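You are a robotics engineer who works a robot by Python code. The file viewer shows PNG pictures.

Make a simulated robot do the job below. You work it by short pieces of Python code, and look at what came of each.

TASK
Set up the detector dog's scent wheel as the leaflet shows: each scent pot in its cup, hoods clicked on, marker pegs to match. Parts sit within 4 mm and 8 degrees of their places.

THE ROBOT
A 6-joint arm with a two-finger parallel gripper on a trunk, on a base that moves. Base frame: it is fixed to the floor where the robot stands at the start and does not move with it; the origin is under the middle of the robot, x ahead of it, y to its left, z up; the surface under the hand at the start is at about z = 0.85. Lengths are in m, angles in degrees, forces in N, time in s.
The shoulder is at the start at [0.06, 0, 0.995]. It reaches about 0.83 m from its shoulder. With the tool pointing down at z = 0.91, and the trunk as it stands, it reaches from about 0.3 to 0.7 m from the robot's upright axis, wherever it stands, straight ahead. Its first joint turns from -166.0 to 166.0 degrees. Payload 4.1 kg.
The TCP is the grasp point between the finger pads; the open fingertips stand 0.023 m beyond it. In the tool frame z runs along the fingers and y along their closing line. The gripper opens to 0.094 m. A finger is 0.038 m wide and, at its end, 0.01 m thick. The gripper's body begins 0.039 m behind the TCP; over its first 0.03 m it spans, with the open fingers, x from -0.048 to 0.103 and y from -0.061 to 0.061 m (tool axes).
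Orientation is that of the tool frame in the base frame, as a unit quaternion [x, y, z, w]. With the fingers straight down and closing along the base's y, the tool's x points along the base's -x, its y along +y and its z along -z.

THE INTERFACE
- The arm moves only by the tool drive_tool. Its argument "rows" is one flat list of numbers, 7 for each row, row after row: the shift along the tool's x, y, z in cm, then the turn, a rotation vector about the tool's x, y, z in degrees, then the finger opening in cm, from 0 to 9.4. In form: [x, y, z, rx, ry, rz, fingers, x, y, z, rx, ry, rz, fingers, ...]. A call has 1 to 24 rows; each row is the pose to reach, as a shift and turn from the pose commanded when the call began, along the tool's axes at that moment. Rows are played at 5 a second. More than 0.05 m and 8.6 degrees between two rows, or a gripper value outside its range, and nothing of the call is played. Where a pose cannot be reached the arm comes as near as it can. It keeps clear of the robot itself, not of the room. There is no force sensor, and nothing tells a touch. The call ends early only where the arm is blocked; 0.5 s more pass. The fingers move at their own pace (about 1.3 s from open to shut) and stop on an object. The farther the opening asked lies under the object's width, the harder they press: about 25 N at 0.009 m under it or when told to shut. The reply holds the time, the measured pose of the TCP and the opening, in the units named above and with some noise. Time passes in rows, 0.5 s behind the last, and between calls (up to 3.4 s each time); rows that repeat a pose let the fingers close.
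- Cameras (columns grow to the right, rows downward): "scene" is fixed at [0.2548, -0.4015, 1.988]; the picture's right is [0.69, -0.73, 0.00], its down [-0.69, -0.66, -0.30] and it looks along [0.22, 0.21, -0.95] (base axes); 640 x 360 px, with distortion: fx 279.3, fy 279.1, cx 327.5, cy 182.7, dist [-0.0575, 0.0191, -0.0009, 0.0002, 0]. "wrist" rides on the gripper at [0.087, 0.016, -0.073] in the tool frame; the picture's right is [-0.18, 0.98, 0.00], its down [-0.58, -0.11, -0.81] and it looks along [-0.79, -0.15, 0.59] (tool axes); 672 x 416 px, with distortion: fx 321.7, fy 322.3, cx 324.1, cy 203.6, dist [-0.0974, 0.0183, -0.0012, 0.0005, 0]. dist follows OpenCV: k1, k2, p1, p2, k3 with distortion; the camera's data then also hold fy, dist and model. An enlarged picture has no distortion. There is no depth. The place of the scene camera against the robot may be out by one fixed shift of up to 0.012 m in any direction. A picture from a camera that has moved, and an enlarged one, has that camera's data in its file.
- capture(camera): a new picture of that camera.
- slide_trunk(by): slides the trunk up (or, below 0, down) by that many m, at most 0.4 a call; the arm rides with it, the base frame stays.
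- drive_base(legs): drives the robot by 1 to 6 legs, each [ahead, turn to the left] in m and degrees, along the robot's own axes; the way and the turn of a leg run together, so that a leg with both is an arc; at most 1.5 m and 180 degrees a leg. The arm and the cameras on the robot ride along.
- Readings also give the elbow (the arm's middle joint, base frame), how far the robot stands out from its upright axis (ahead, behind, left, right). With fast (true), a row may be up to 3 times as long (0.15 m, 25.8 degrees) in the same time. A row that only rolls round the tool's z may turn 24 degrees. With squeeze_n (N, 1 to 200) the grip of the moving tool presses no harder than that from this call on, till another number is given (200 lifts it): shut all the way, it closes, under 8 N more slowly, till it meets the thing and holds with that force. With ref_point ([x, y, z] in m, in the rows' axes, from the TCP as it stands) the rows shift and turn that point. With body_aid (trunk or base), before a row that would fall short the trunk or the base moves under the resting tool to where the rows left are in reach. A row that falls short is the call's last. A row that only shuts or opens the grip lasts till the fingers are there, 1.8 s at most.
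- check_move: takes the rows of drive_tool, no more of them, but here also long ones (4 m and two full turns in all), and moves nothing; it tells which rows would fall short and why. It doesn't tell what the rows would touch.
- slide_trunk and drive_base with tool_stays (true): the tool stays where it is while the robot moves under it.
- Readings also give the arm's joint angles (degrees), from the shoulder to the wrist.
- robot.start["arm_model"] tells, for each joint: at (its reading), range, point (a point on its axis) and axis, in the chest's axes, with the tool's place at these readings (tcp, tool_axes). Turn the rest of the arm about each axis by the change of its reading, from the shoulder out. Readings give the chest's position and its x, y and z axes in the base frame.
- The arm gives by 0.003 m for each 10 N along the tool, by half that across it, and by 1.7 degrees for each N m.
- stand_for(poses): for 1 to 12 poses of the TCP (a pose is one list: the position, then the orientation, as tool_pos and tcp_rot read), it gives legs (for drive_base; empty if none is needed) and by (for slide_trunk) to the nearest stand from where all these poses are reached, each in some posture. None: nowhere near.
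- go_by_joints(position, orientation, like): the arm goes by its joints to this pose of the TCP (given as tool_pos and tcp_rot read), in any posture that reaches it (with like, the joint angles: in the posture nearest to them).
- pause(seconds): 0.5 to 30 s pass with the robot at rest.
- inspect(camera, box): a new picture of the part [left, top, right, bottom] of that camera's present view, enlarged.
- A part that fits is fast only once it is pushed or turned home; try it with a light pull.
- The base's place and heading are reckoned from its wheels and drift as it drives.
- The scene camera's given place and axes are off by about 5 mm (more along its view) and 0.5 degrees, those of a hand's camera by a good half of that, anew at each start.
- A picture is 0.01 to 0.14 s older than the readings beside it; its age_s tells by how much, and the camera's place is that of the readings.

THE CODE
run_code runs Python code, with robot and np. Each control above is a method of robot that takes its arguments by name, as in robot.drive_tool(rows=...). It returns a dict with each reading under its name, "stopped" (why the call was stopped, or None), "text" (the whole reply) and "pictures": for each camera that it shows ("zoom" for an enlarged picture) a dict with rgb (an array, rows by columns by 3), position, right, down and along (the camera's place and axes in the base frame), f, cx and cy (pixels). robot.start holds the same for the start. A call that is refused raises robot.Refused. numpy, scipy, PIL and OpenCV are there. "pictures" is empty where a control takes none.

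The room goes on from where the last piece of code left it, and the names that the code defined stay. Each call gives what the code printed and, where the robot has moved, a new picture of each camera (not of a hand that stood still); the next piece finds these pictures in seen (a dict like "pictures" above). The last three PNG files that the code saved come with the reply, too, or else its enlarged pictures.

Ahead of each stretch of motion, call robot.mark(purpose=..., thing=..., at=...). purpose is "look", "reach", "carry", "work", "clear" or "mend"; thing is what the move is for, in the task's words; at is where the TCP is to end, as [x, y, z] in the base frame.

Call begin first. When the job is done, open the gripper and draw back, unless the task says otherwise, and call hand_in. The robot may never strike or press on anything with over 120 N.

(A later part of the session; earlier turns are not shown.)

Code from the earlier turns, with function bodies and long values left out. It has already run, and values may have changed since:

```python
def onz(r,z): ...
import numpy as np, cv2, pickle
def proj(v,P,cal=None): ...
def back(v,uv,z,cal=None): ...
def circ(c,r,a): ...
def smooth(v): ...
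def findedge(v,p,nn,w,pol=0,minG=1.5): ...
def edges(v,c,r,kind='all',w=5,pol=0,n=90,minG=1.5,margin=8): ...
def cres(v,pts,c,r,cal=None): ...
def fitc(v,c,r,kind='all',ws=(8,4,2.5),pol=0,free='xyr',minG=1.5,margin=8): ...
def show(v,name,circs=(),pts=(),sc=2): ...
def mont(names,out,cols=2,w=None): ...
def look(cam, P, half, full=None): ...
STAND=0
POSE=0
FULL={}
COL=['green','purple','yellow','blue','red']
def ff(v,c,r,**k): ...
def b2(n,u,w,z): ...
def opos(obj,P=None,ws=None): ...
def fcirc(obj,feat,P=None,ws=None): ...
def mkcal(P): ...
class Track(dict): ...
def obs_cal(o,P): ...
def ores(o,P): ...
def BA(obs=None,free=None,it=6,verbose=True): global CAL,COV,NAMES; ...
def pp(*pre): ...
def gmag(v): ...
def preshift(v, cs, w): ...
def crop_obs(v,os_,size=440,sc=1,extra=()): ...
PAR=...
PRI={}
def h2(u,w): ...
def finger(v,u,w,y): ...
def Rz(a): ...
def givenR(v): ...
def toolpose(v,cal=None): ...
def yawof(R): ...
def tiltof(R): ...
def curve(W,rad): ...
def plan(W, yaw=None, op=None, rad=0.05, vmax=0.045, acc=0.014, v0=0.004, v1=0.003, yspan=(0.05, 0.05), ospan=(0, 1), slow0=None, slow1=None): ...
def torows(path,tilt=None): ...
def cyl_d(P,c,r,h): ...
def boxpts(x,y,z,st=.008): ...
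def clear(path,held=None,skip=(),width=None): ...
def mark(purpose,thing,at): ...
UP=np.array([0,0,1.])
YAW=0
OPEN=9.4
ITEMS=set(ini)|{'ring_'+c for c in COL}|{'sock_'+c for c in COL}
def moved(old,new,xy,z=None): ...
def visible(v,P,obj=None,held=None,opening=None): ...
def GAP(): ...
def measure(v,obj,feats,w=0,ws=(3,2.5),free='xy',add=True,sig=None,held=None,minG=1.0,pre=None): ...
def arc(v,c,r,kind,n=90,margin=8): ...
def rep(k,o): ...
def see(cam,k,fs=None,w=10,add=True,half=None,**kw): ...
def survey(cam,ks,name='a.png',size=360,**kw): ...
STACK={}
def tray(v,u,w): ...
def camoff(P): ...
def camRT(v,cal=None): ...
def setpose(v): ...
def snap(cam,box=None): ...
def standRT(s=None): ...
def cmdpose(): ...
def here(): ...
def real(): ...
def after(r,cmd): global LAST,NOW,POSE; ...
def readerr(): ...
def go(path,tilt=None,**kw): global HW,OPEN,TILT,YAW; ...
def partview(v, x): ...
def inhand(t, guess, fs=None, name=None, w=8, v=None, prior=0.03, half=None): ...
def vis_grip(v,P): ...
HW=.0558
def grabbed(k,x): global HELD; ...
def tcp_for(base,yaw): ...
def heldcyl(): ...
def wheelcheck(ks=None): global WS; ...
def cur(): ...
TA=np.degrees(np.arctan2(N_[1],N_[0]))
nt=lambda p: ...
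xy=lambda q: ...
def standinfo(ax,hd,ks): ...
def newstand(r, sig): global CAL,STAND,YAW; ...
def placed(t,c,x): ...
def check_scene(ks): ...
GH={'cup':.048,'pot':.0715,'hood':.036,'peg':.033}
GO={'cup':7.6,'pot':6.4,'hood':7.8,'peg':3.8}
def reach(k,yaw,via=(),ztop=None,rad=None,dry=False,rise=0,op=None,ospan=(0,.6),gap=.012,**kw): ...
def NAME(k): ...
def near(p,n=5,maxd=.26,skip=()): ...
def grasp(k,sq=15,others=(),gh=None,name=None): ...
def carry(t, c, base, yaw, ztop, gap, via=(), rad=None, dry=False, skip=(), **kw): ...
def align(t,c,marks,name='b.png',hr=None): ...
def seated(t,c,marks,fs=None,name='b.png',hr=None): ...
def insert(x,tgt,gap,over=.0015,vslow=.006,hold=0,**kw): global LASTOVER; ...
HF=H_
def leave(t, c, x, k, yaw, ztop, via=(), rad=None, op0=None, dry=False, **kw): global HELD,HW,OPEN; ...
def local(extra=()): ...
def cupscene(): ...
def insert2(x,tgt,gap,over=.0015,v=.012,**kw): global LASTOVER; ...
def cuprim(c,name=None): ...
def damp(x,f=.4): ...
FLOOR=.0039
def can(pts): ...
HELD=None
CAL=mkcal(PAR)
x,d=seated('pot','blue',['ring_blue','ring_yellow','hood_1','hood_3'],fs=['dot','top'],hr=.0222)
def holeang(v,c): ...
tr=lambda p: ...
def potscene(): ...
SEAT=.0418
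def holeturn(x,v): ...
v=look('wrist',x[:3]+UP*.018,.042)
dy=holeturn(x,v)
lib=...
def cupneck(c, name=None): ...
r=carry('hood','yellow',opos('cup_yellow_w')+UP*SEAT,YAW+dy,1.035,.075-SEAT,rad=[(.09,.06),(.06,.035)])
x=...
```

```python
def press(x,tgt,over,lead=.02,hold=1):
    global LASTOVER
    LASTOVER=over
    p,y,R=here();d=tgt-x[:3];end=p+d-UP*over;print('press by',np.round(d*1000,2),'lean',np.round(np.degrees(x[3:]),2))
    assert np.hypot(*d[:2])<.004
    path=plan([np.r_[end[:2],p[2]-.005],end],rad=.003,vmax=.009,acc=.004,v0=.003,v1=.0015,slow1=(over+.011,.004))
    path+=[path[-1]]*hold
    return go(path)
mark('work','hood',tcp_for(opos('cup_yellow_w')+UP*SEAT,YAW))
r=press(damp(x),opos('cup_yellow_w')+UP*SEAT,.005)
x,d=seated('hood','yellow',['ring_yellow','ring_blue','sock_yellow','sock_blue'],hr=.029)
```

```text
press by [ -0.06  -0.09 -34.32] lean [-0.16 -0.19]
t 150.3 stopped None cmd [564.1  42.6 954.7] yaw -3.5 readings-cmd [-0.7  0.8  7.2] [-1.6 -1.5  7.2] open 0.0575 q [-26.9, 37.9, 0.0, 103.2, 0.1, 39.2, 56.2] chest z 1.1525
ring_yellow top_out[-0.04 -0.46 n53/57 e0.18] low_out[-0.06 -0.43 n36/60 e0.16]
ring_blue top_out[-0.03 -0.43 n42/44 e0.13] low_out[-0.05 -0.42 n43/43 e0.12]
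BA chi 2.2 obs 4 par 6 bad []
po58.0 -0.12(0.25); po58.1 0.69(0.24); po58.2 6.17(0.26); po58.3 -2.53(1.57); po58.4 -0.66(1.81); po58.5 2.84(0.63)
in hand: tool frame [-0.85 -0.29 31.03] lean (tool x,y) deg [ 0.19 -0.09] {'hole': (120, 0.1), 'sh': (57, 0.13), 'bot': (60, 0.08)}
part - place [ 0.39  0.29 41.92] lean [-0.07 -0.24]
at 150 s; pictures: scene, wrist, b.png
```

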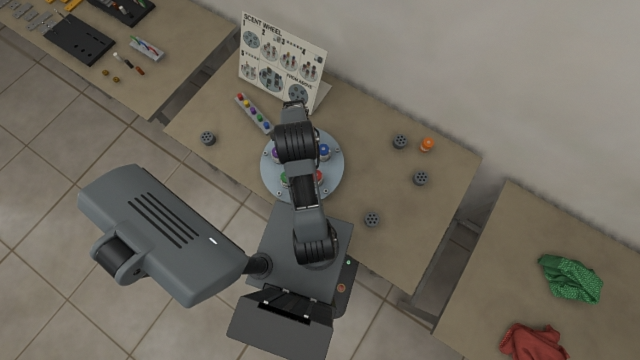

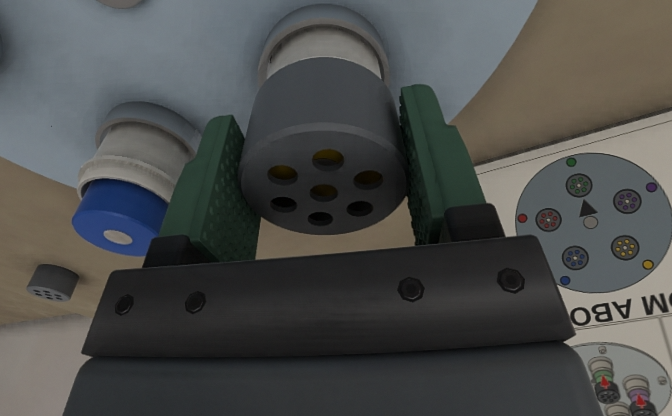

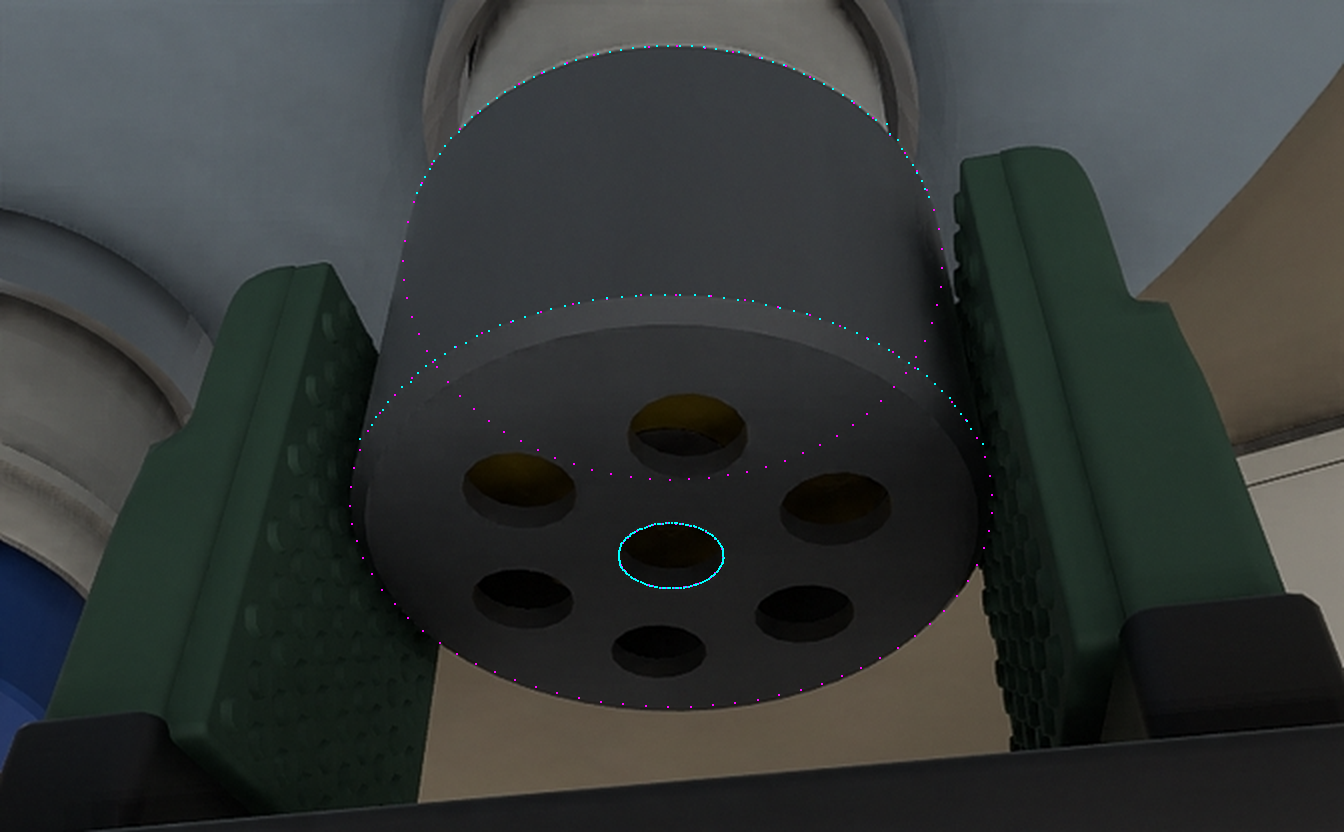

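```python
def edgepic():
    H=heldcyl();R,t=camRT(FULL[('wrist',POSE)]);dv=(t-H[0])*[1,1,0];dv/=np.linalg.norm(dv)
    return look('wrist',H[0]+dv*.026-UP*.004,.022)
va=edgepic();p,y,R=here()
ZP=p.copy()
r=go([(p+UP*dz,y,OPEN) for dz in(.003,.006,.008)])
LASTOVER=-.005
x2,d2=seated('hood','yellow',['ring_yellow','ring_blue','sock_yellow','sock_blue'],hr=.029,name=None)
vb=edgepic();mont([show(va,None),show(vb,None)],'a.png',2,960)
```

```text
t 151.2 stopped None cmd [564.1  42.6 962.7] yaw -3.5 readings-cmd [-0.5 -0.6  1.8] [-1.1 -0.6  2.7] open 0.0575 q [-27.0, 37.3, 0.0, 103.4, 0.1, 39.6, 56.3] chest z 1.1517
ring_yellow top_out[0.22 -0.27 n54/57 e0.34] low_out[0.19 -0.23 n40/60 e0.21]
ring_blue top_out[0.23 -0.57 n44/44 e0.18] low_out[0.21 -0.50 n43/43 e0.14]
BA chi 2.8 obs 4 par 6 bad []
po59.0 -0.25(0.25); po59.1 0.83(0.25); po59.2 0.81(0.27); po59.3 -2.31(1.58); po59.4 -0.93(1.81); po59.5 3.30(0.63)
in hand: tool frame [-0.85 -0.28 31.02] lean (tool x,y) deg [ 0.2 -0.1] {'hole': (120, 0.12), 'sh': (53, 0.11), 'bot': (58, 0.08)}
part - place [ 0.3   0.5  44.58] lean [-0.05 -0.26]
at 151 s; pictures: scene, wrist, a.png
```

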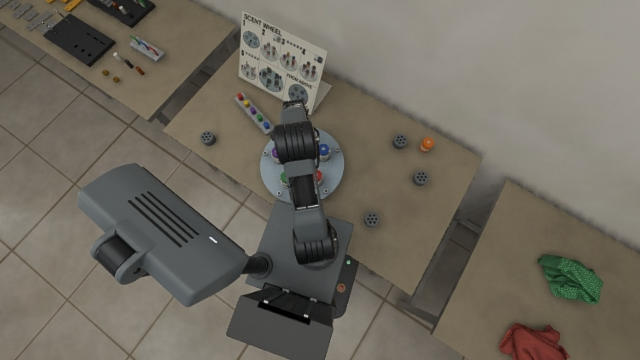

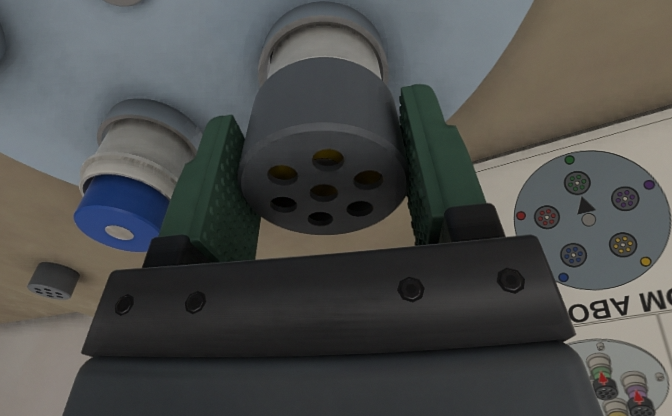

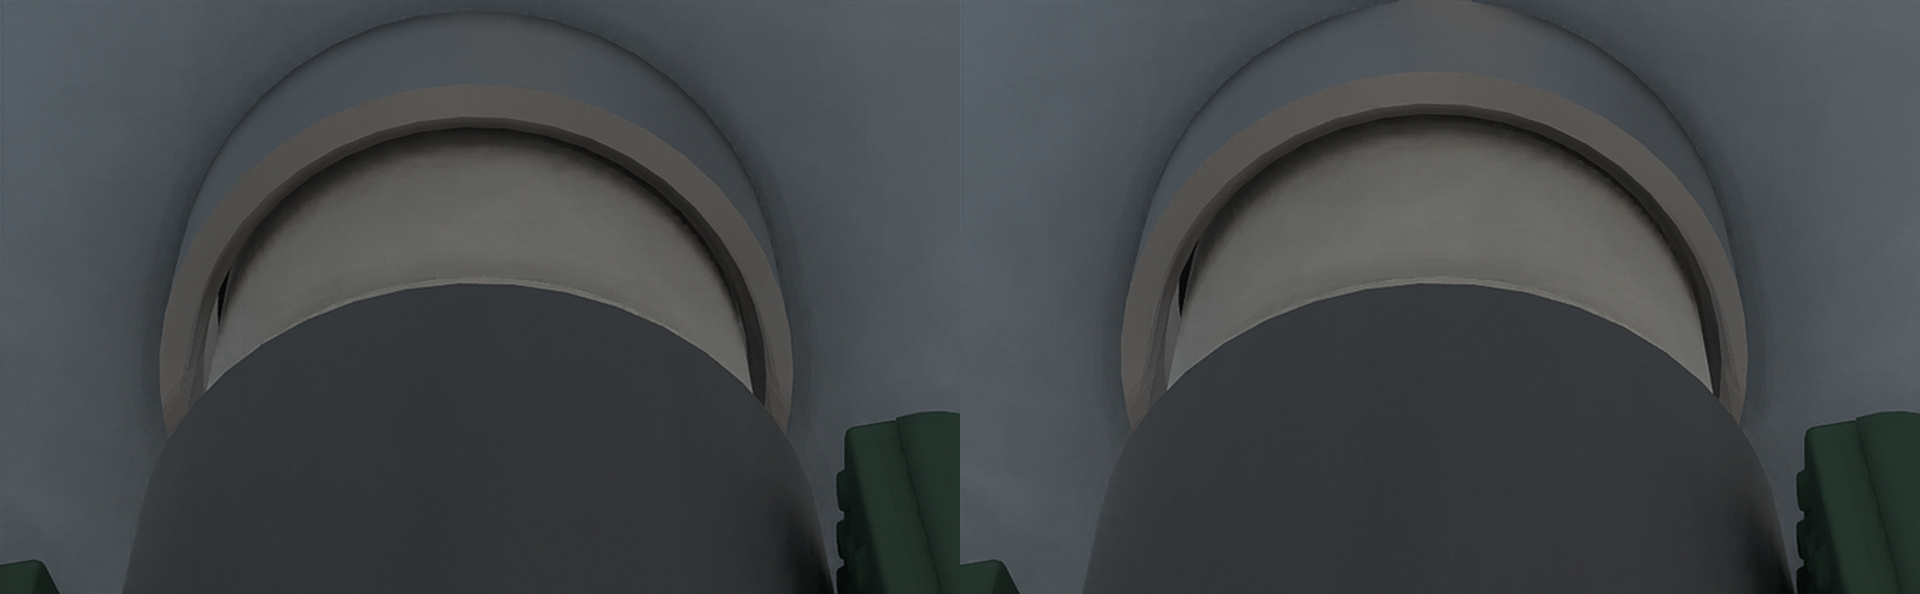

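```python
lib=r'''
def leave2(t,c,x,down,k,yaw,ztop,via=(),rad=None,op0=None,dry=False,**kw):
    # set the part back down by 'down', let go, and go on to hover over part k
    global HELD,OPEN,HW
    p,y,R=here();oo=op0 or GO[t]
    if down:
        mark('work',NAME(t+'_'+c),p-UP*down);go([(p-UP*down*.6,y,OPEN),(p-UP*down,y,OPEN)])
        x=x.copy();x[2]-=down-.0006
    return leave(t,c,x,k,yaw,ztop,via=via,rad=rad,op0=op0,dry=dry,**kw)
def bandpic(va,vb,name='a.png'): mont([show(va,None),show(vb,None)],name,2,900)
def beadgap(v):
    # where the bead's lower edge is, under the held hood's edge (mm along the hood's axis)
    x,_,_=inhand('hood',heldcyl()[0],zs=.0004);pv=partview(v,x)
    out=[]
    for z0 in(-.0026,-.0052):
        xx,p_,e=fitc(pv,np.array([0,0,z0]),.0285,(-35,35),(3,2.5),0,'z',minG=.5);out.append((round(float(xx[2]*1000),2),len(p_),round(float(e),2)))
    print('bead edge under hood',out)
'''
open('lib14.py','w').write(lib);exec(lib)
beadgap(vb)
r=leave2('hood','yellow',x2,.0033,'hood_2',15,1.035,rad=[(.045,.07),(.14,.06)])
```

```text
in hand: tool frame [-0.85 -0.28 31.01] lean (tool x,y) deg [ 0.2  -0.09] {'hole': (120, 0.12), 'sh': (54, 0.12), 'bot': (58, 0.08)}
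bead edge under hood [(-1.7, 37, 0.5), (-4.66, 13, 0.46)]
t 151.9 stopped None cmd [564.1  42.6 959.4] yaw -3.5 readings-cmd [-1.2 -0.4  2.3] [-0.7 -1.2  2.2] open 0.0575 q [-26.9, 37.6, 0.0, 103.5, 0.1, 39.2, 56.2] chest z 1.1518
rows 18 clear: fing/hood_yellow_w 9, fing/cup_yellow_w 10, fing/hood_2 14, fing/pot_yellow_w 16, fing/pot_orange 29
t 152.7 stopped None cmd [564.1  42.6 959.4] yaw -3.5 readings-cmd [-1.3 -0.3  2.3] [-0.8 -1.   2.2] open 0.0775 q [-26.9, 37.6, 0.0, 103.5, 0.1, 39.2, 56.2] chest z 1.1518
t 156.7 stopped None cmd [ 870.1 -263.   922.3] yaw 15.0 readings-cmd [1.2 0.4 1.4] [0.6 0.9 2.3] open 0.0775 q [20.1, 61.8, 0.0, 64.0, 0.0, 54.5, -9.2] chest z 1.1518
at 157 s; pictures: scene, wrist, 646_zoom.png
```

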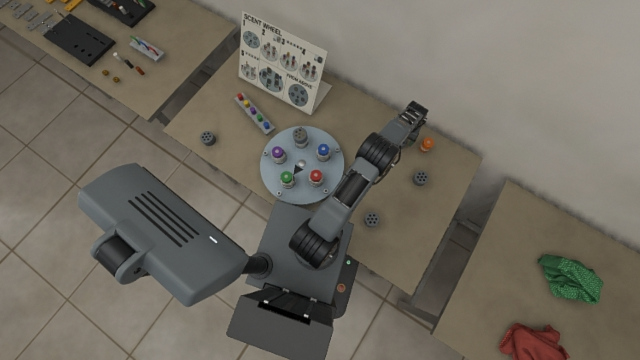

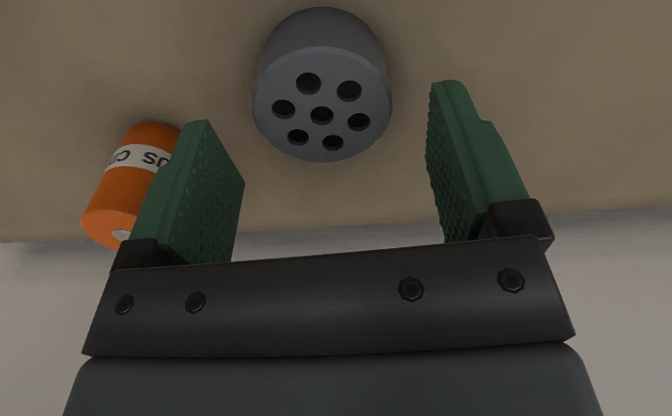

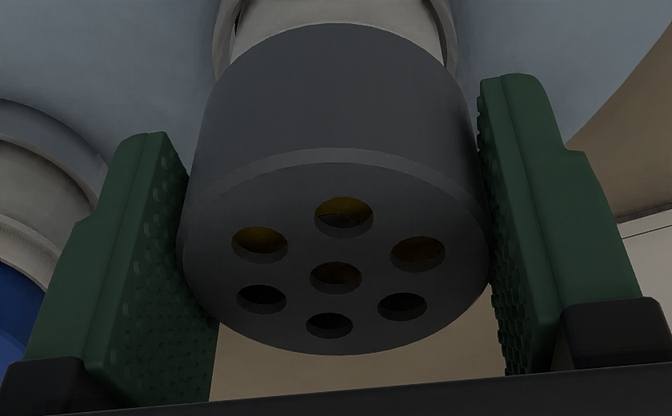

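```python
r,x=grasp('hood_2',sq=25,others=['pot_orange'])
v=look('wrist',x[:3]+UP*.018,.042);dy=holeturn(x,v);print('turn needed',dy)
assert abs(r['opening']-.058)<.004
r=carry('hood','purple',opos('cup_purple_w')+UP*SEAT,YAW+dy,1.035,.075-SEAT,rad=[(.11,.09),(.06,.035)])
x=align('hood','purple',['ring_purple','sock_purple','ring_blue','ring_yellow','sock_yellow','ring_red','peg_blue','peg_green'],hr=.029,name=None)
res=cupneck('purple','c.png')
print('hood - cup',(x[:3]-opos('cup_purple_w'))*1000,'lean',np.degrees(x[3:]),'tracking',(real()[0]-here()[0])*1000)
```

```text
hood_2 hole[-0.70 -1.16 n120/120 e0.20] sh[-0.44 -1.16 n54/60 e0.37] bot[-0.20 -1.13 n54/60 e0.21]
BA chi 4.6 obs 3 par 6 bad []
tracking [-0.01  1.08  0.89]
rows 4 clear: fing/hood_2 8, body/pot_orange 25, fing/pot_orange 28, body/hood_2 34, body/hood_3 65
t 158.7 stopped None cmd [ 870.1 -264.   883.2] yaw 15.0 readings-cmd [0.6 1.2 1.6] [1.4 0.5 1.7] open 0.058 q [20.2, 66.6, 0.0, 62.0, 0.0, 51.8, -9.3] chest z 1.1518
in hand: tool frame [-0.17 -0.43 31.72] lean (tool x,y) deg [0.26 0.13] {'hole': (120, 0.15), 'sh': (56, 0.1), 'bot': (58, 0.08)}
turn needed 18.407432647982972
rows 20 clear: held/pot_purple_w 10, fing/pot_purple_w 17, held/cup_purple_w 25, body/pot_orange 26, fing/cup_purple_w 34
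t 163.3 stopped None cmd [450.2  58.7 994.8] yaw 33.4 readings-cmd [-1.4 -2.8  3.1] [-0.8 -2.5  2.9] open 0.0579 q [-40.9, 27.2, 0.0, 114.0, 0.4, 38.8, 33.0] chest z 1.1518
wheel turn deg [('yellow', -0.01), ('blue', -0.01), ('red', -0.0)]
ring_purple top_out[0.28 -0.90 n17/30 e0.46]
ring_blue top_in[-0.92 0.57 n23/23 e0.13] top_out[-0.83 0.67 n46/65 e0.37] low_out[-0.71 0.49 n47/60 e0.21]
BA chi 3.7 obs 4 par 6 bad []
po64.0 -0.84(0.15); po64.1 0.88(0.19); po64.2 1.55(0.22); po64.3 0.50(1.02); po64.4 -0.87(0.98); po64.5 -2.65(0.35)
in hand: tool frame [-0.19 -0.37 31.69] lean (tool x,y) deg [0.26 0.13] {'hole': (120, 0.1), 'sh': (53, 0.12), 'bot': (55, 0.1)}
cup [('rim in', [-0.0, -0.01], 60, 60, 0.09), ('bead', [0.05, -0.04], 48, 60, 0.37), ('bore', [-0.53, -0.21], 59, 60, 0.37)]
hood - cup [-0.6731  0.7748 76.6619] lean [ 0.0642 -0.3417] tracking [-0.6818  0.6999  1.6377]
at 163 s; pictures: scene, wrist, c.png
```

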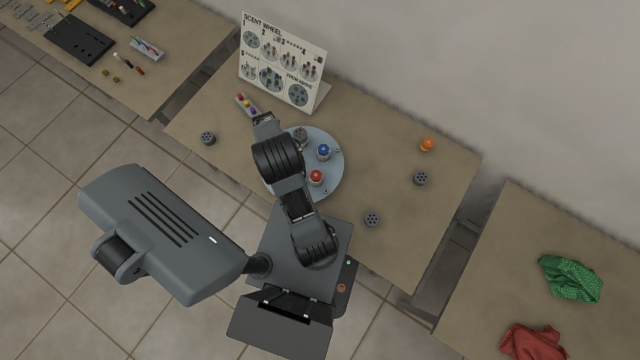

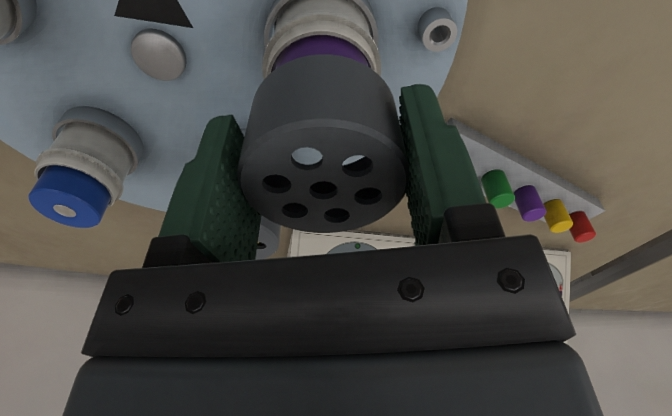

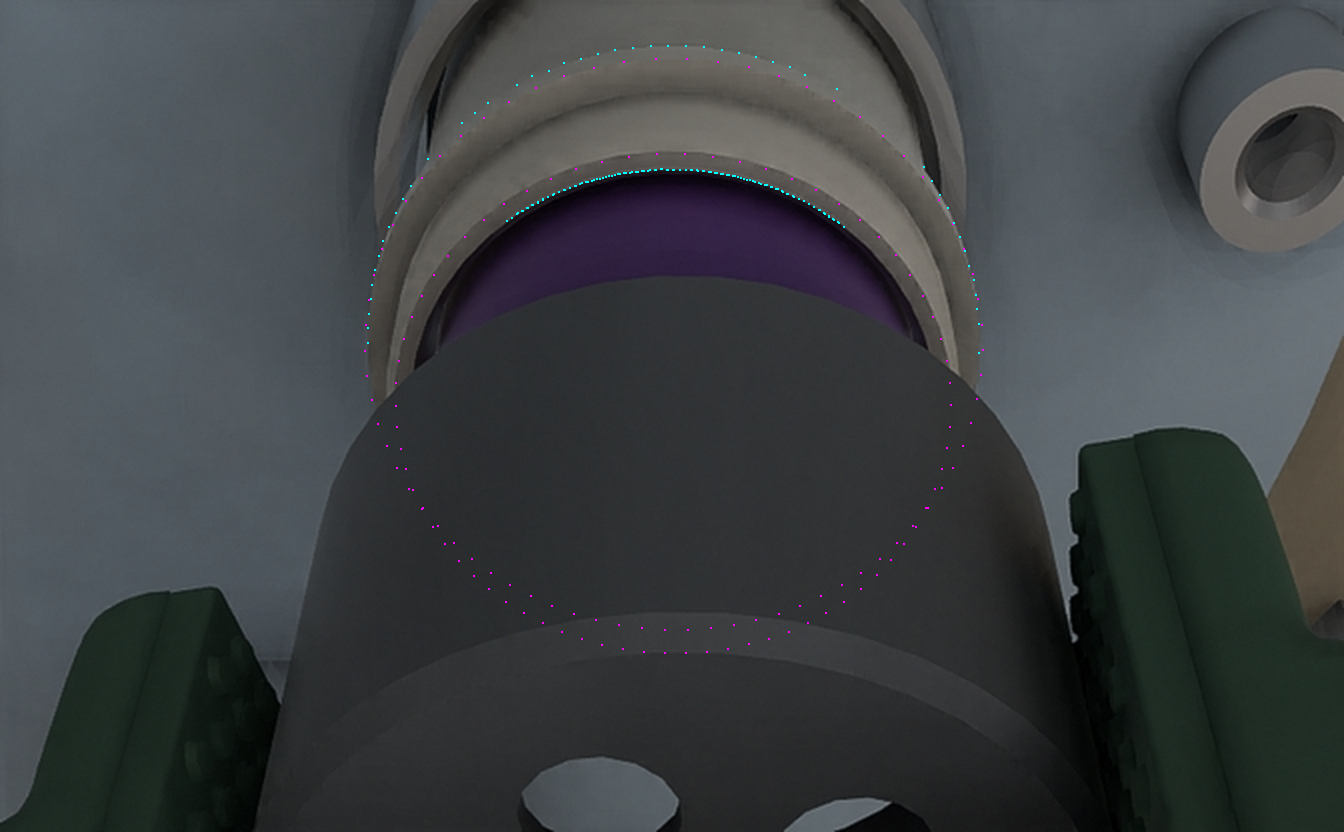

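```python
def clickhood(c,x,marks,f=.4,over=.005):
    global LASTOVER
    tg=opos('cup_%s_w'%c)+UP*SEAT
    mark('work','hood',tcp_for(tg,YAW))
    r=press(damp(x,f),tg,over)
    x,d=seated('hood',c,marks,hr=.029,name=None);va=edgepic()
    if abs(d[2]-SEAT)>.0008 or r['stopped']:
        show(va,'a.png');raise Exception('hood not at its seat')
    p,y,R=here();up=over+.003
    go([(p+UP*dz,y,OPEN) for dz in(up*.4,up*.75,up)])
    LASTOVER=-over
    x2,d2=seated('hood',c,marks,hr=.029,name=None);vb=edgepic();bandpic(va,vb)
    return x2,d2
x2,d2=clickhood('purple',x,['ring_purple','ring_blue','sock_purple','ring_yellow'])
```

```text
press by [  0.4   -0.49 -34.86] lean [ 0.06 -0.34]
t 165.2 stopped None cmd [450.6  58.2 954.9] yaw 33.4 readings-cmd [-2.1 -3.4  7.7] [-1.6 -2.   6.5] open 0.0579 q [-40.8, 32.2, 0.0, 113.9, 0.4, 34.1, 32.9] chest z 1.1536
ring_purple top_out[-0.30 0.26 n54/56 e0.16] low_out[-0.30 0.27 n36/60 e0.15]
ring_blue top_in[-0.73 -0.75 n25/25 e0.08] top_out[-0.72 -0.76 n58/58 e0.19] low_out[-0.74 -0.74 n47/60 e0.15]
sock_purple top_in[0.02 0.45 n119/120 e0.09] top_out[0.02 0.45 n107/107 e0.12] low_out[0.04 0.46 n42/60 e0.20]
BA chi 3.6 obs 8 par 6 bad []
po65.0 -0.10(0.13); po65.1 0.13(0.15); po65.2 6.61(0.13); po65.3 0.58(0.84); po65.4 0.84(0.99); po65.5 3.38(0.30)
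in hand: tool frame [-0.17 -0.4  31.7 ] lean (tool x,y) deg [0.18 0.14] {'hole': (120, 0.07), 'sh': (52, 0.1), 'bot': (59, 0.08)}
part - place [ 0.18  0.62 41.72] lean [ 0.02 -0.18]
t 166.1 stopped None cmd [450.6  58.2 962.9] yaw 33.4 readings-cmd [-1.4 -1.6  3.2] [-0.9 -2.6  2.2] open 0.0579 q [-40.9, 31.5, 0.0, 114.1, 0.4, 34.5, 32.9] chest z 1.153
ring_purple top_out[0.05 -0.00 n55/56 e0.23] low_out[0.02 -0.01 n26/49 e0.16]
ring_blue top_in[-0.25 0.11 n25/25 e0.07] top_out[-0.20 0.10 n61/61 e0.25] low_out[-0.22 0.09 n49/60 e0.19]
sock_purple top_in[0.06 -0.01 n119/120 e0.07] top_out[0.06 -0.02 n111/111 e0.10] low_out[0.05 -0.01 n43/60 e0.26]
BA chi 4.3 obs 8 par 6 bad []
po66.0 -0.27(0.13); po66.1 0.14(0.15); po66.2 1.60(0.13); po66.3 0.37(0.85); po66.4 -0.11(1.00); po66.5 3.63(0.29)
in hand: tool frame [-0.16 -0.39 31.71] lean (tool x,y) deg [0.14 0.14] {'hole': (120, 0.09), 'sh': (51, 0.1), 'bot': (59, 0.09)}
part - place [ 0.08  0.63 44.77] lean [-0.02 -0.2 ]
at 166 s; pictures: scene, wrist, a.png
```

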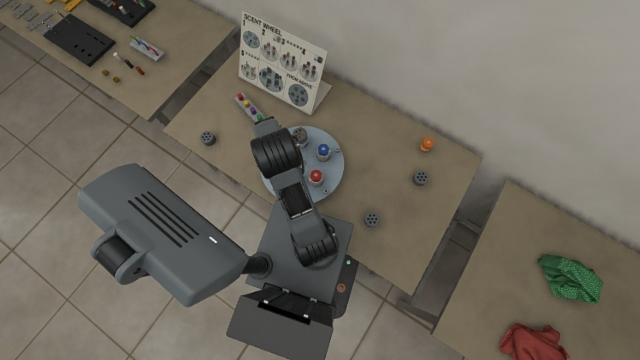

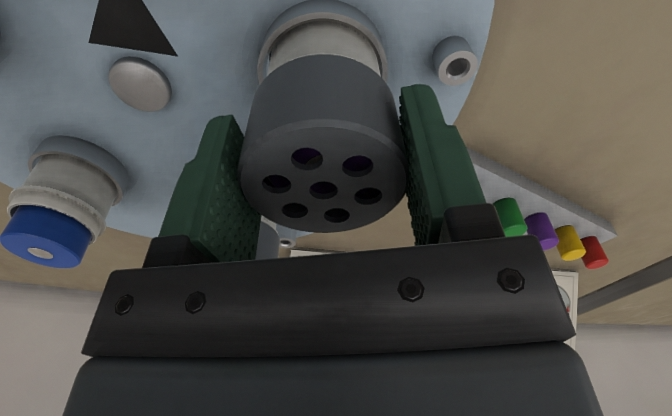

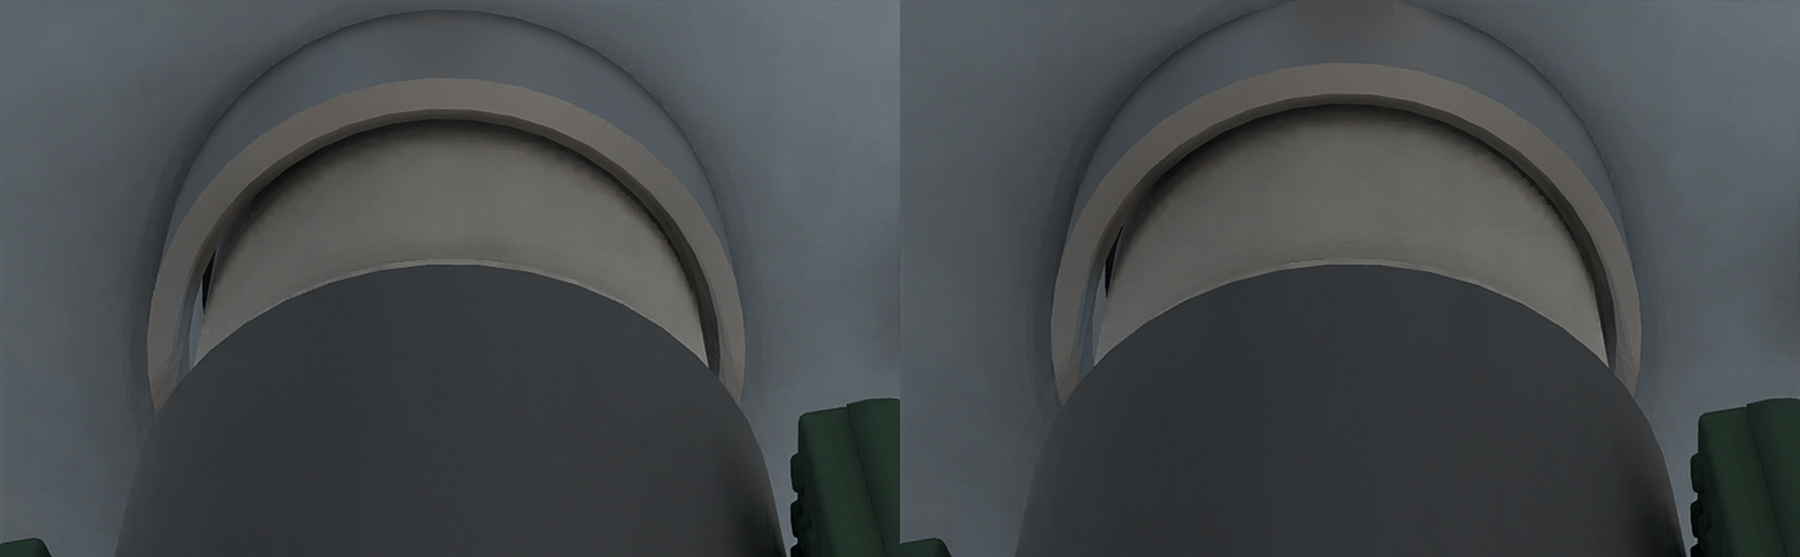

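```python
r=leave2('hood','purple',x2,.0036,'hood_3',0,1.035,rad=[(.045,.07),(.14,.06)])
r,x=grasp('hood_3',sq=25,others=['pot_orange'])
v=look('wrist',x[:3]+UP*.018,.042);dy=holeturn(x,v);print('turn needed',dy)
assert abs(r['opening']-.058)<.004
r=carry('hood','blue',opos('cup_blue_w')+UP*SEAT,YAW+dy,1.03,.075-SEAT,rad=[(.11,.11),(.06,.035)])
x=align('hood','blue',['ring_blue','sock_blue','ring_yellow','sock_yellow','pot_orange'],hr=.029,name=None)
res=cupneck('blue','c.png')
print('hood - cup',(x[:3]-opos('cup_blue_w'))*1000,'lean',np.degrees(x[3:]),'tracking',(real()[0]-here()[0])*1000)
```

```text
t 166.8 stopped None cmd [450.6  58.2 959.3] yaw 33.4 readings-cmd [-2.3 -2.3  3.5] [-0.7 -0.6  3.8] open 0.0579 q [-40.9, 32.0, 0.0, 114.1, 0.4, 34.1, 32.9] chest z 1.1531
rows 21 clear: fing/hood_purple_w 9, fing/cup_purple_w 10, fing/hood_3 14, fing/pot_purple_w 16, body/hood_purple_w 36
t 167.6 stopped None cmd [450.6  58.2 959.3] yaw 33.4 readings-cmd [-2.4 -2.1  3.4] [-0.8 -0.5  3.7] open 0.0777 q [-40.9, 32.0, 0.0, 114.1, 0.4, 34.0, 32.9] chest z 1.1531
t 172.3 stopped None cmd [ 797.8 -433.9  922.3] yaw 0.0 readings-cmd [ 0.3 -0.6  0.5] [1.5 0.1 1.7] open 0.0777 q [38.2, 51.0, 0.0, 85.8, -0.5, 43.4, -11.8] chest z 1.1531
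hood_3 hole[-0.05 -0.17 n120/120 e0.15] sh[0.10 -0.25 n56/60 e0.27] bot[0.19 -0.02 n57/60 e0.15]
BA chi 7.3 obs 3 par 6 bad []
tracking [-0.29  0.23  0.41]
rows 4 clear: fing/hood_3 9, body/hood_3 34, body/pot_orange 61, fing/pot_orange 91
t 174.3 stopped None cmd [ 798.1 -434.2  883.7] yaw 0.0 readings-cmd [0.7 0.9 0.3] [2.2 0.5 0.8] open 0.0574 q [38.1, 55.9, 0.0, 84.4, -0.6, 39.9, -11.7] chest z 1.1531
in hand: tool frame [-0.86 -0.08 31.97] lean (tool x,y) deg [ 0.1  -0.46] {'hole': (120, 0.12), 'sh': (56, 0.11), 'bot': (57, 0.06)}
turn needed 25.53282509133861
rows 17 clear: held/pot_blue_w 9, fing/pot_blue_w 17, held/cup_blue_w 25, fing/cup_blue_w 34, fing/hood_yellow_w 42
t 178.2 stopped None cmd [585.1 -70.8 995.1] yaw 25.5 readings-cmd [-1.  -1.1  2.6] [-1.1  0.1  2.9] open 0.0575 q [-14.4, 24.1, 0.0, 119.1, 0.0, 37.1, 15.1] chest z 1.1531
wheel turn deg [('green', 0.03), ('purple', 0.01)]
ring_blue top_out[-0.10 -0.85 n17/32 e0.52]
ring_yellow top_out[-0.50 -2.09 n41/62 e0.44] low_out[-0.52 -1.91 n45/60 e0.27]
pot_orange dot[-6.37 5.34 n98/120 e0.39] top[-6.35 5.66 n39/60 e0.38]
BA chi 95.3 obs 5 par 6 bad [('pot_orange', 'dot', 'w', 71, np.float64(23.2)), ('pot_orange', 'top', 'w', 71, np.float64(22.9))]
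BA chi 4.0 obs 3 par 6 bad []
po71.0 -0.30(0.19); po71.1 0.60(0.18); po71.2 1.67(0.17); po71.3 2.16(1.02); po71.4 -0.10(1.08); po71.5 -2.33(0.51)
in hand: tool frame [-0.9  -0.11 31.95] lean (tool x,y) deg [ 0.1  -0.44] {'hole': (120, 0.08), 'sh': (55, 0.1), 'bot': (57, 0.13)}
cup [('rim in', [-0.08, -0.1], 60, 60, 0.11), ('bead', [-0.01, 0.01], 48, 60, 0.35), ('bore', [-0.63, -0.25], 60, 60, 0.36)]
hood - cup [-0.1924  0.6168 76.743 ] lean [0.5665 0.0974] tracking [-0.2421  0.5594  1.7249]
at 178 s; pictures: scene, wrist, c.png
```

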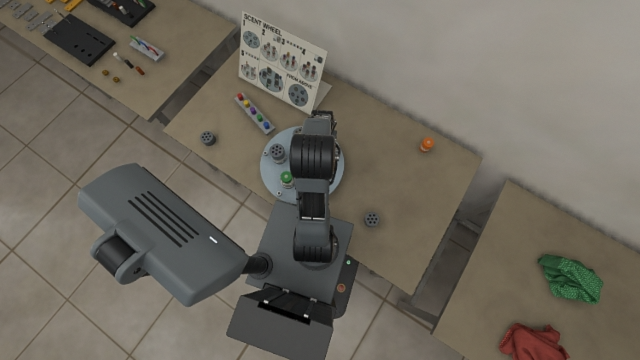

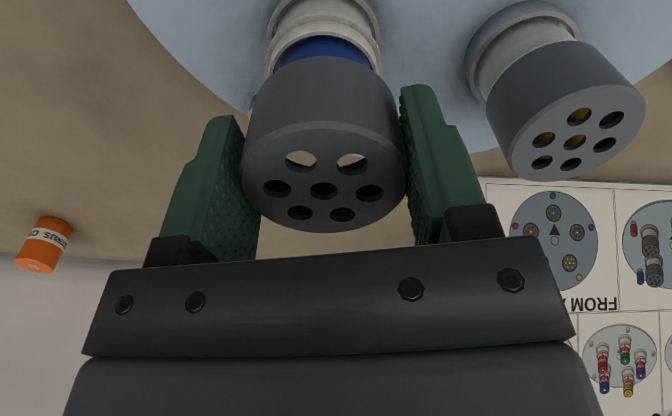

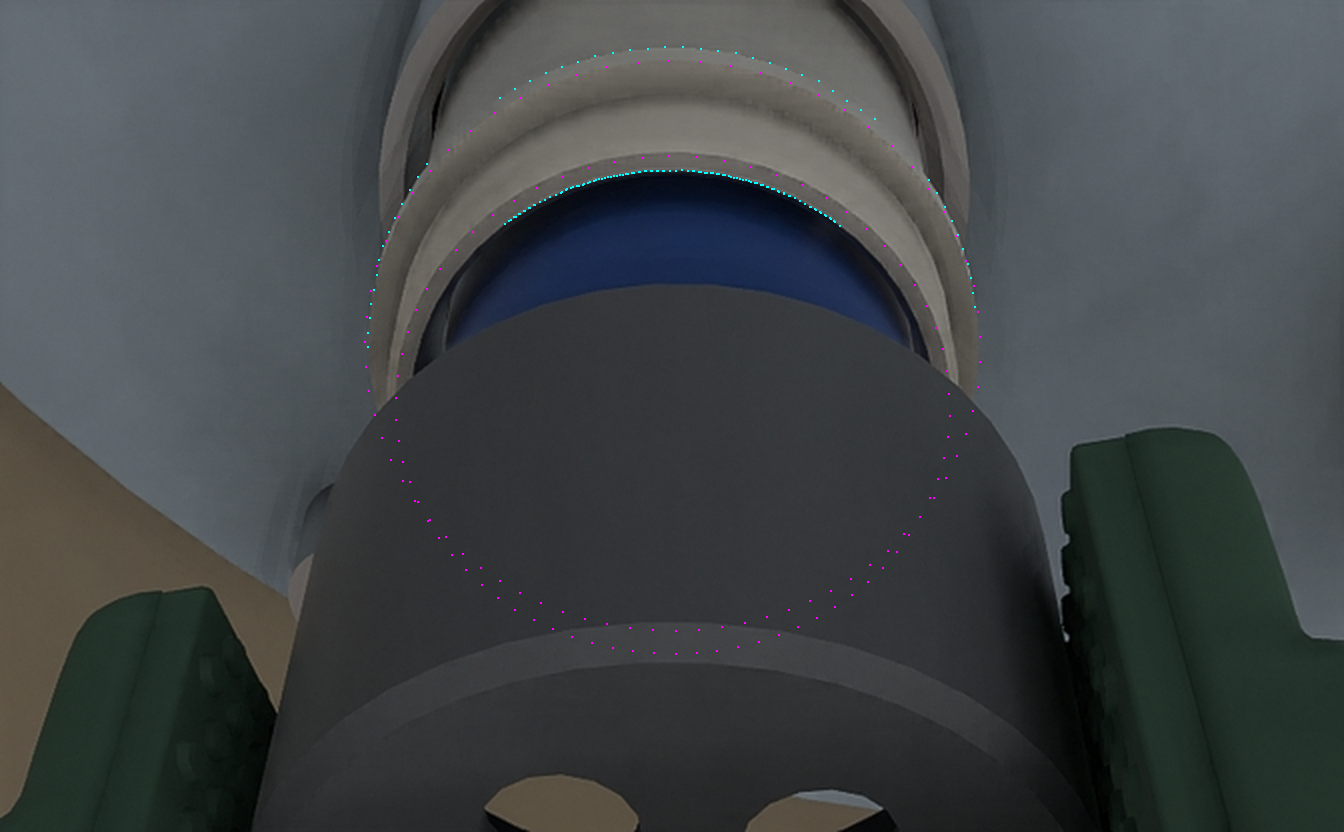

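```python
check_scene(['pot_orange','hood_4','hood_L'])
x2,d2=clickhood('blue',x,['ring_blue','ring_yellow'],f=.5)
```

```text
pot_orange dot[0.03 -0.04 n120/120 e0.10] top[-0.18 -0.09 n60/60 e0.28]
hood_4 hole[-0.11 -0.02 n120/120 e0.16] sh[0.00 -0.03 n52/60 e0.21] bot[-0.05 0.00 n49/60 e0.31]
hood_L hole[-0.02 -0.07 n120/120 e0.18] sh[0.00 -0.06 n55/60 e0.20] bot[0.05 -0.01 n59/60 e0.17]
press by [  0.07  -0.34 -34.94] lean [0.57 0.1 ]
t 180.0 stopped None cmd [585.1 -71.1 955.1] yaw 25.5 readings-cmd [-1.5  0.3  8.1] [-0.7 -1.   6.7] open 0.0575 q [-14.4, 29.4, 0.0, 119.1, -0.3, 31.9, 15.3] chest z 1.1542
ring_blue top_out[-0.20 0.24 n54/57 e0.24] low_out[-0.03 0.77 n43/60 e0.46]
ring_yellow top_out[-0.09 0.76 n53/62 e0.27] low_out[-0.13 0.81 n49/60 e0.25]
BA chi 36.7 obs 4 par 6 bad []
po72.0 0.17(0.28); po72.1 0.71(0.27); po72.2 6.76(0.25); po72.3 -1.49(1.73); po72.4 2.34(1.92); po72.5 -3.19(0.75)
in hand: tool frame [-0.94 -0.11 31.95] lean (tool x,y) deg [ 0.11 -0.43] {'hole': (120, 0.07), 'sh': (53, 0.1), 'bot': (60, 0.09)}
part - place [ 0.58  0.05 41.61] lean [0.35 0.22]
t 180.9 stopped None cmd [585.1 -71.1 963.1] yaw 25.5 readings-cmd [-0.4 -1.   1.9] [-0.1  0.1  2.7] open 0.0575 q [-14.3, 28.7, 0.0, 119.3, 0.0, 32.4, 15.0] chest z 1.1524
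ring_blue top_out[0.29 -0.21 n54/57 e0.30] low_out[0.43 0.26 n34/54 e0.47]
ring_yellow top_out[0.28 0.27 n53/62 e0.36] low_out[0.26 0.27 n48/60 e0.26]
BA chi 35.5 obs 4 par 6 bad []
po73.0 0.19(0.28); po73.1 0.95(0.28); po73.2 1.55(0.25); po73.3 -2.48(1.74); po73.4 4.41(1.90); po73.5 -4.04(0.74)
in hand: tool frame [-0.93 -0.12 31.94] lean (tool x,y) deg [ 0.11 -0.42] {'hole': (120, 0.06), 'sh': (53, 0.12), 'bot': (57, 0.09)}
part - place [ 0.41  0.11 44.2 ] lean [0.29 0.34]
at 181 s; pictures: scene, wrist, a.png
```

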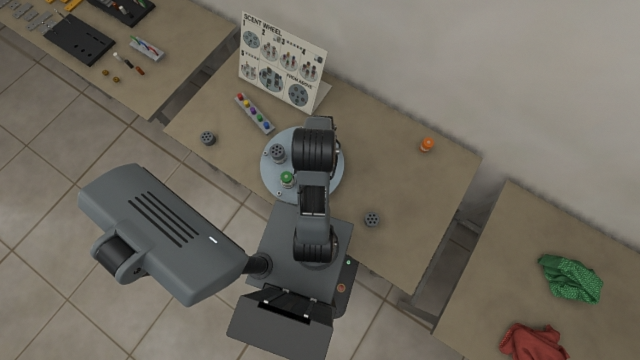

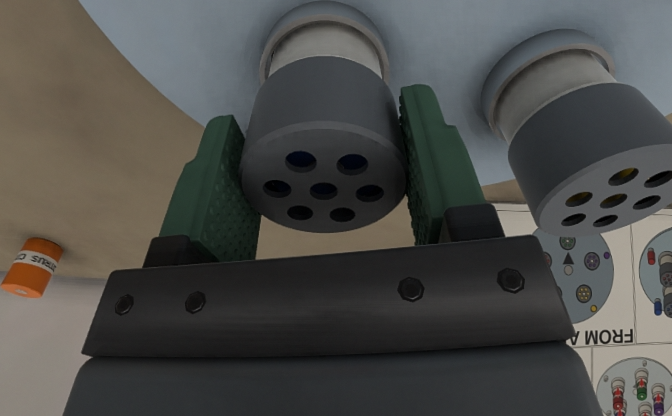

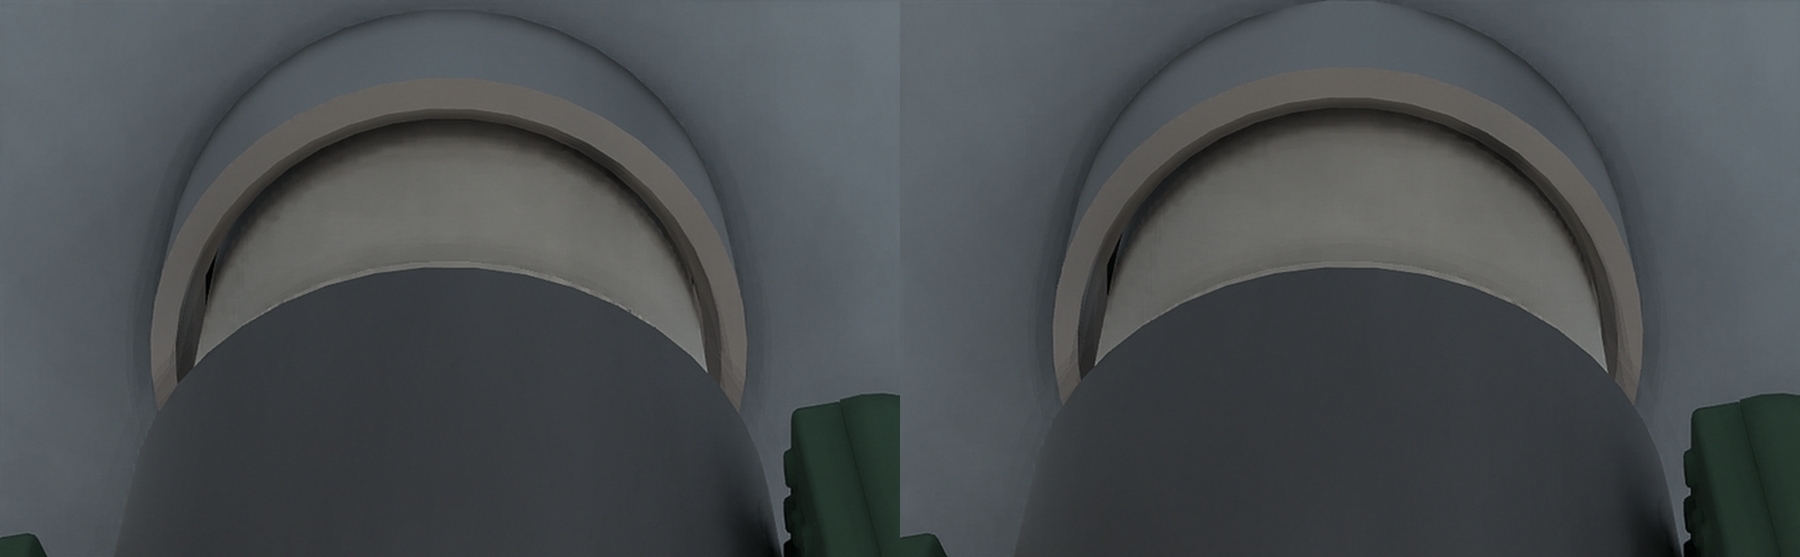

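```python
Rs,ts=standRT();hd=np.degrees(CAL['stand'][STAND][2])-TA;ax=nt(ts);f=np.array([np.cos(np.radians(hd)),np.sin(np.radians(hd))])
Tp=ax-f*.17;print(ax,hd,Tp,'leg',np.linalg.norm(Tp-[.316,-.698]))
def virt(p,yaw,axc,hdc):
    a=np.r_[xy(axc),0];h=hdc+TA;pr=Rz(-h)@(np.array(p)-a);q=Rs@pr+np.r_[ts[:2],0];return q,yaw-h+np.degrees(CAL['stand'][STAND][2])
def test(axc,hdc,items):
    sh=np.r_[xy(axc+.06*np.array([np.cos(np.radians(hdc)),np.sin(np.radians(hdc))])),0]
    for nm,p,yaw in items:
        q,y=virt(p,yaw,axc,hdc);az=np.degrees(np.arctan2(*(p-sh)[1::-1]))
        mid=sh+(p-sh)*[1,1,0]/np.hypot(*(p-sh)[:2])*.42+UP*1.06;qm,_=virt(mid,0,axc,hdc)
        p0,y0,_=here();s0=ts+Rs@[.06,0,0];a0=np.arctan2(*(p0-s0)[1::-1]);a1=np.arctan2(*(qm-s0)[1::-1]);a1=a0+(a1-a0+np.pi)%(2*np.pi)-np.pi
        yy=np.degrees(a1)-(az-yaw)
        pts=[(np.r_[s0[:2]+.42*np.array([np.cos(a0+(a1-a0)*u),np.sin(a0+(a1-a0)*u)]),1.06],y0+(yy-y0)*u) for u in(0,.2,.4,.6,.8,1)]
        pts+=[(q+UP*.1,yy),(q+UP*.04,yy),(q-UP*.004,yy)]
        print(nm,'r %.3f az %.0f q7 %.0f'%(np.hypot(*(p-sh)[:2]),az,az-yaw),can(pts)[:200])
PY={'green':10,'purple':-50,'yellow':-115,'blue':135,'red':70}
items=[('hood_L',opos('hood_L')+UP*.032,40),('ring_green',opos('ring_green')+UP*.074,0)]+[('sock_'+c,opos('sock_'+c)+UP*.047,PY[c]) for c in COL]+[('peg_'+c,opos('peg_'+c)+UP*.033,6) for c in('red','blue')]
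axc=np.array([.06,-.035]);dv=axc-Tp;hdc=np.degrees(np.arctan2(dv[1],dv[0]));print(hdc,np.linalg.norm(dv))
test(axc,hdc,items)
```

```text
[ 0.1656 -0.3896] 15.631999462588979 [ 0.0019 -0.4354] leg 0.4093887311376586
81.74331194996151 0.4046410180900698
hood_L r 0.405 az 55 q7 15 every row is in reach
ring_green r 0.348 az -14 q7 -14 every row is in reach
sock_green r 0.292 az -19 q7 -29 every row is in reach
sock_purple r 0.366 az 12 q7 62 every row is in reach
sock_yellow r 0.547 az 5 q7 120 would fall short: row 6, 7, 8, 9 (row 6: joint 6 at its end (1 is at the shoulder); short by 0.03 m and 62.0 degrees; another posture of the arm reaches the last pose; with body_aid the robot looks fo
sock_blue r 0.595 az -13 q7 -148 every row is in reach
sock_red r 0.470 az -29 q7 -99 every row is in reach
peg_red r 0.604 az 39 q7 33 every row is in reach
peg_blue r 0.487 az 22 q7 16 every row is in reach
at 181 s; pictures: scene, wrist
```

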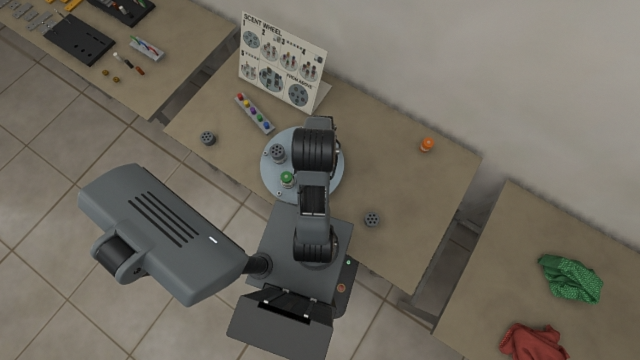

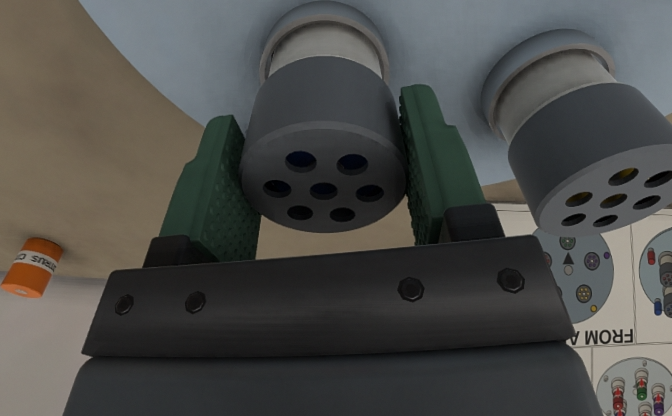

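```python
p,y,R=here();down=.0032
mark('work','hood',p-UP*down);go([(p-UP*down*.6,y,OPEN),(p-UP*down,y,OPEN)])
x2[2]=PAR['W.z']+SEAT;placed('hood','blue',x2);HELD=None;p,y,R=here()
mark('clear','hood',p+UP*.05);go([(p,y,7.8)])
hdr=CAL['stand'][STAND][2];F=np.array([np.cos(hdr),np.sin(hdr),0])
g=opos('hood_4')+UP*GH['hood'];h=np.r_[(g+F*.17)[:2],.945]
path=plan([np.r_[p[:2],1.03],np.r_[h[:2],1.03],h],yaw=0,rad=[(.045,.07),(.14,.08)])
assert clear(path)>.003
mark('reach','hood',g);go(path)
r=robot.drive_base(legs=[[-0.17,0]]);z_=PAR['st%d.3'%STAND];newstand(r,[.006,.006,.012,.001])
PAR['st%d.3'%STAND]=z_;PRI['st%d.3'%STAND]=(z_,.001);CAL=mkcal(PAR)
```

```text
t 181.6 stopped None cmd [585.1 -71.1 959.9] yaw 25.5 readings-cmd [-0.3  0.3  3.4] [-1.2 -0.2  2.4] open 0.0575 q [-14.3, 29.2, 0.0, 119.3, -0.1, 32.0, 15.1] chest z 1.1525
t 182.6 stopped None cmd [585.1 -71.1 959.9] yaw 25.5 readings-cmd [-1.7 -0.9  3.4] [-1.2 -0.1  2.4] open 0.0776 q [-14.4, 29.2, 0.0, 119.3, -0.1, 32.0, 14.7] chest z 1.1525
rows 15 clear: fing/hood_blue_w 9, fing/cup_blue_w 10, fing/pot_blue_w 16, fing/hood_yellow_w 25, fing/pot_yellow_w 31
t 186.0 stopped None cmd [ 674.4 -323.5  945. ] yaw 0.0 readings-cmd [ 1.1 -0.6  2.7] [ 1.  -0.8  1.3] open 0.0776 q [26.0, 31.3, 0.0, 119.8, -0.4, 29.4, 0.2] chest z 1.1525
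t 187.5 stopped None odo [0.0796, -0.4155, 26.4] chest [ 0.0798 -0.4159  1.1521] 26.454872049033067 cmd [ 525.3 -396.4  943.9] yaw -0.0 readings-cmd [-0.1 -0.1  2.4] [ 0.9 -0.4  2.5] [-0.583, 0.007]
at 187 s; pictures: scene, wrist
```

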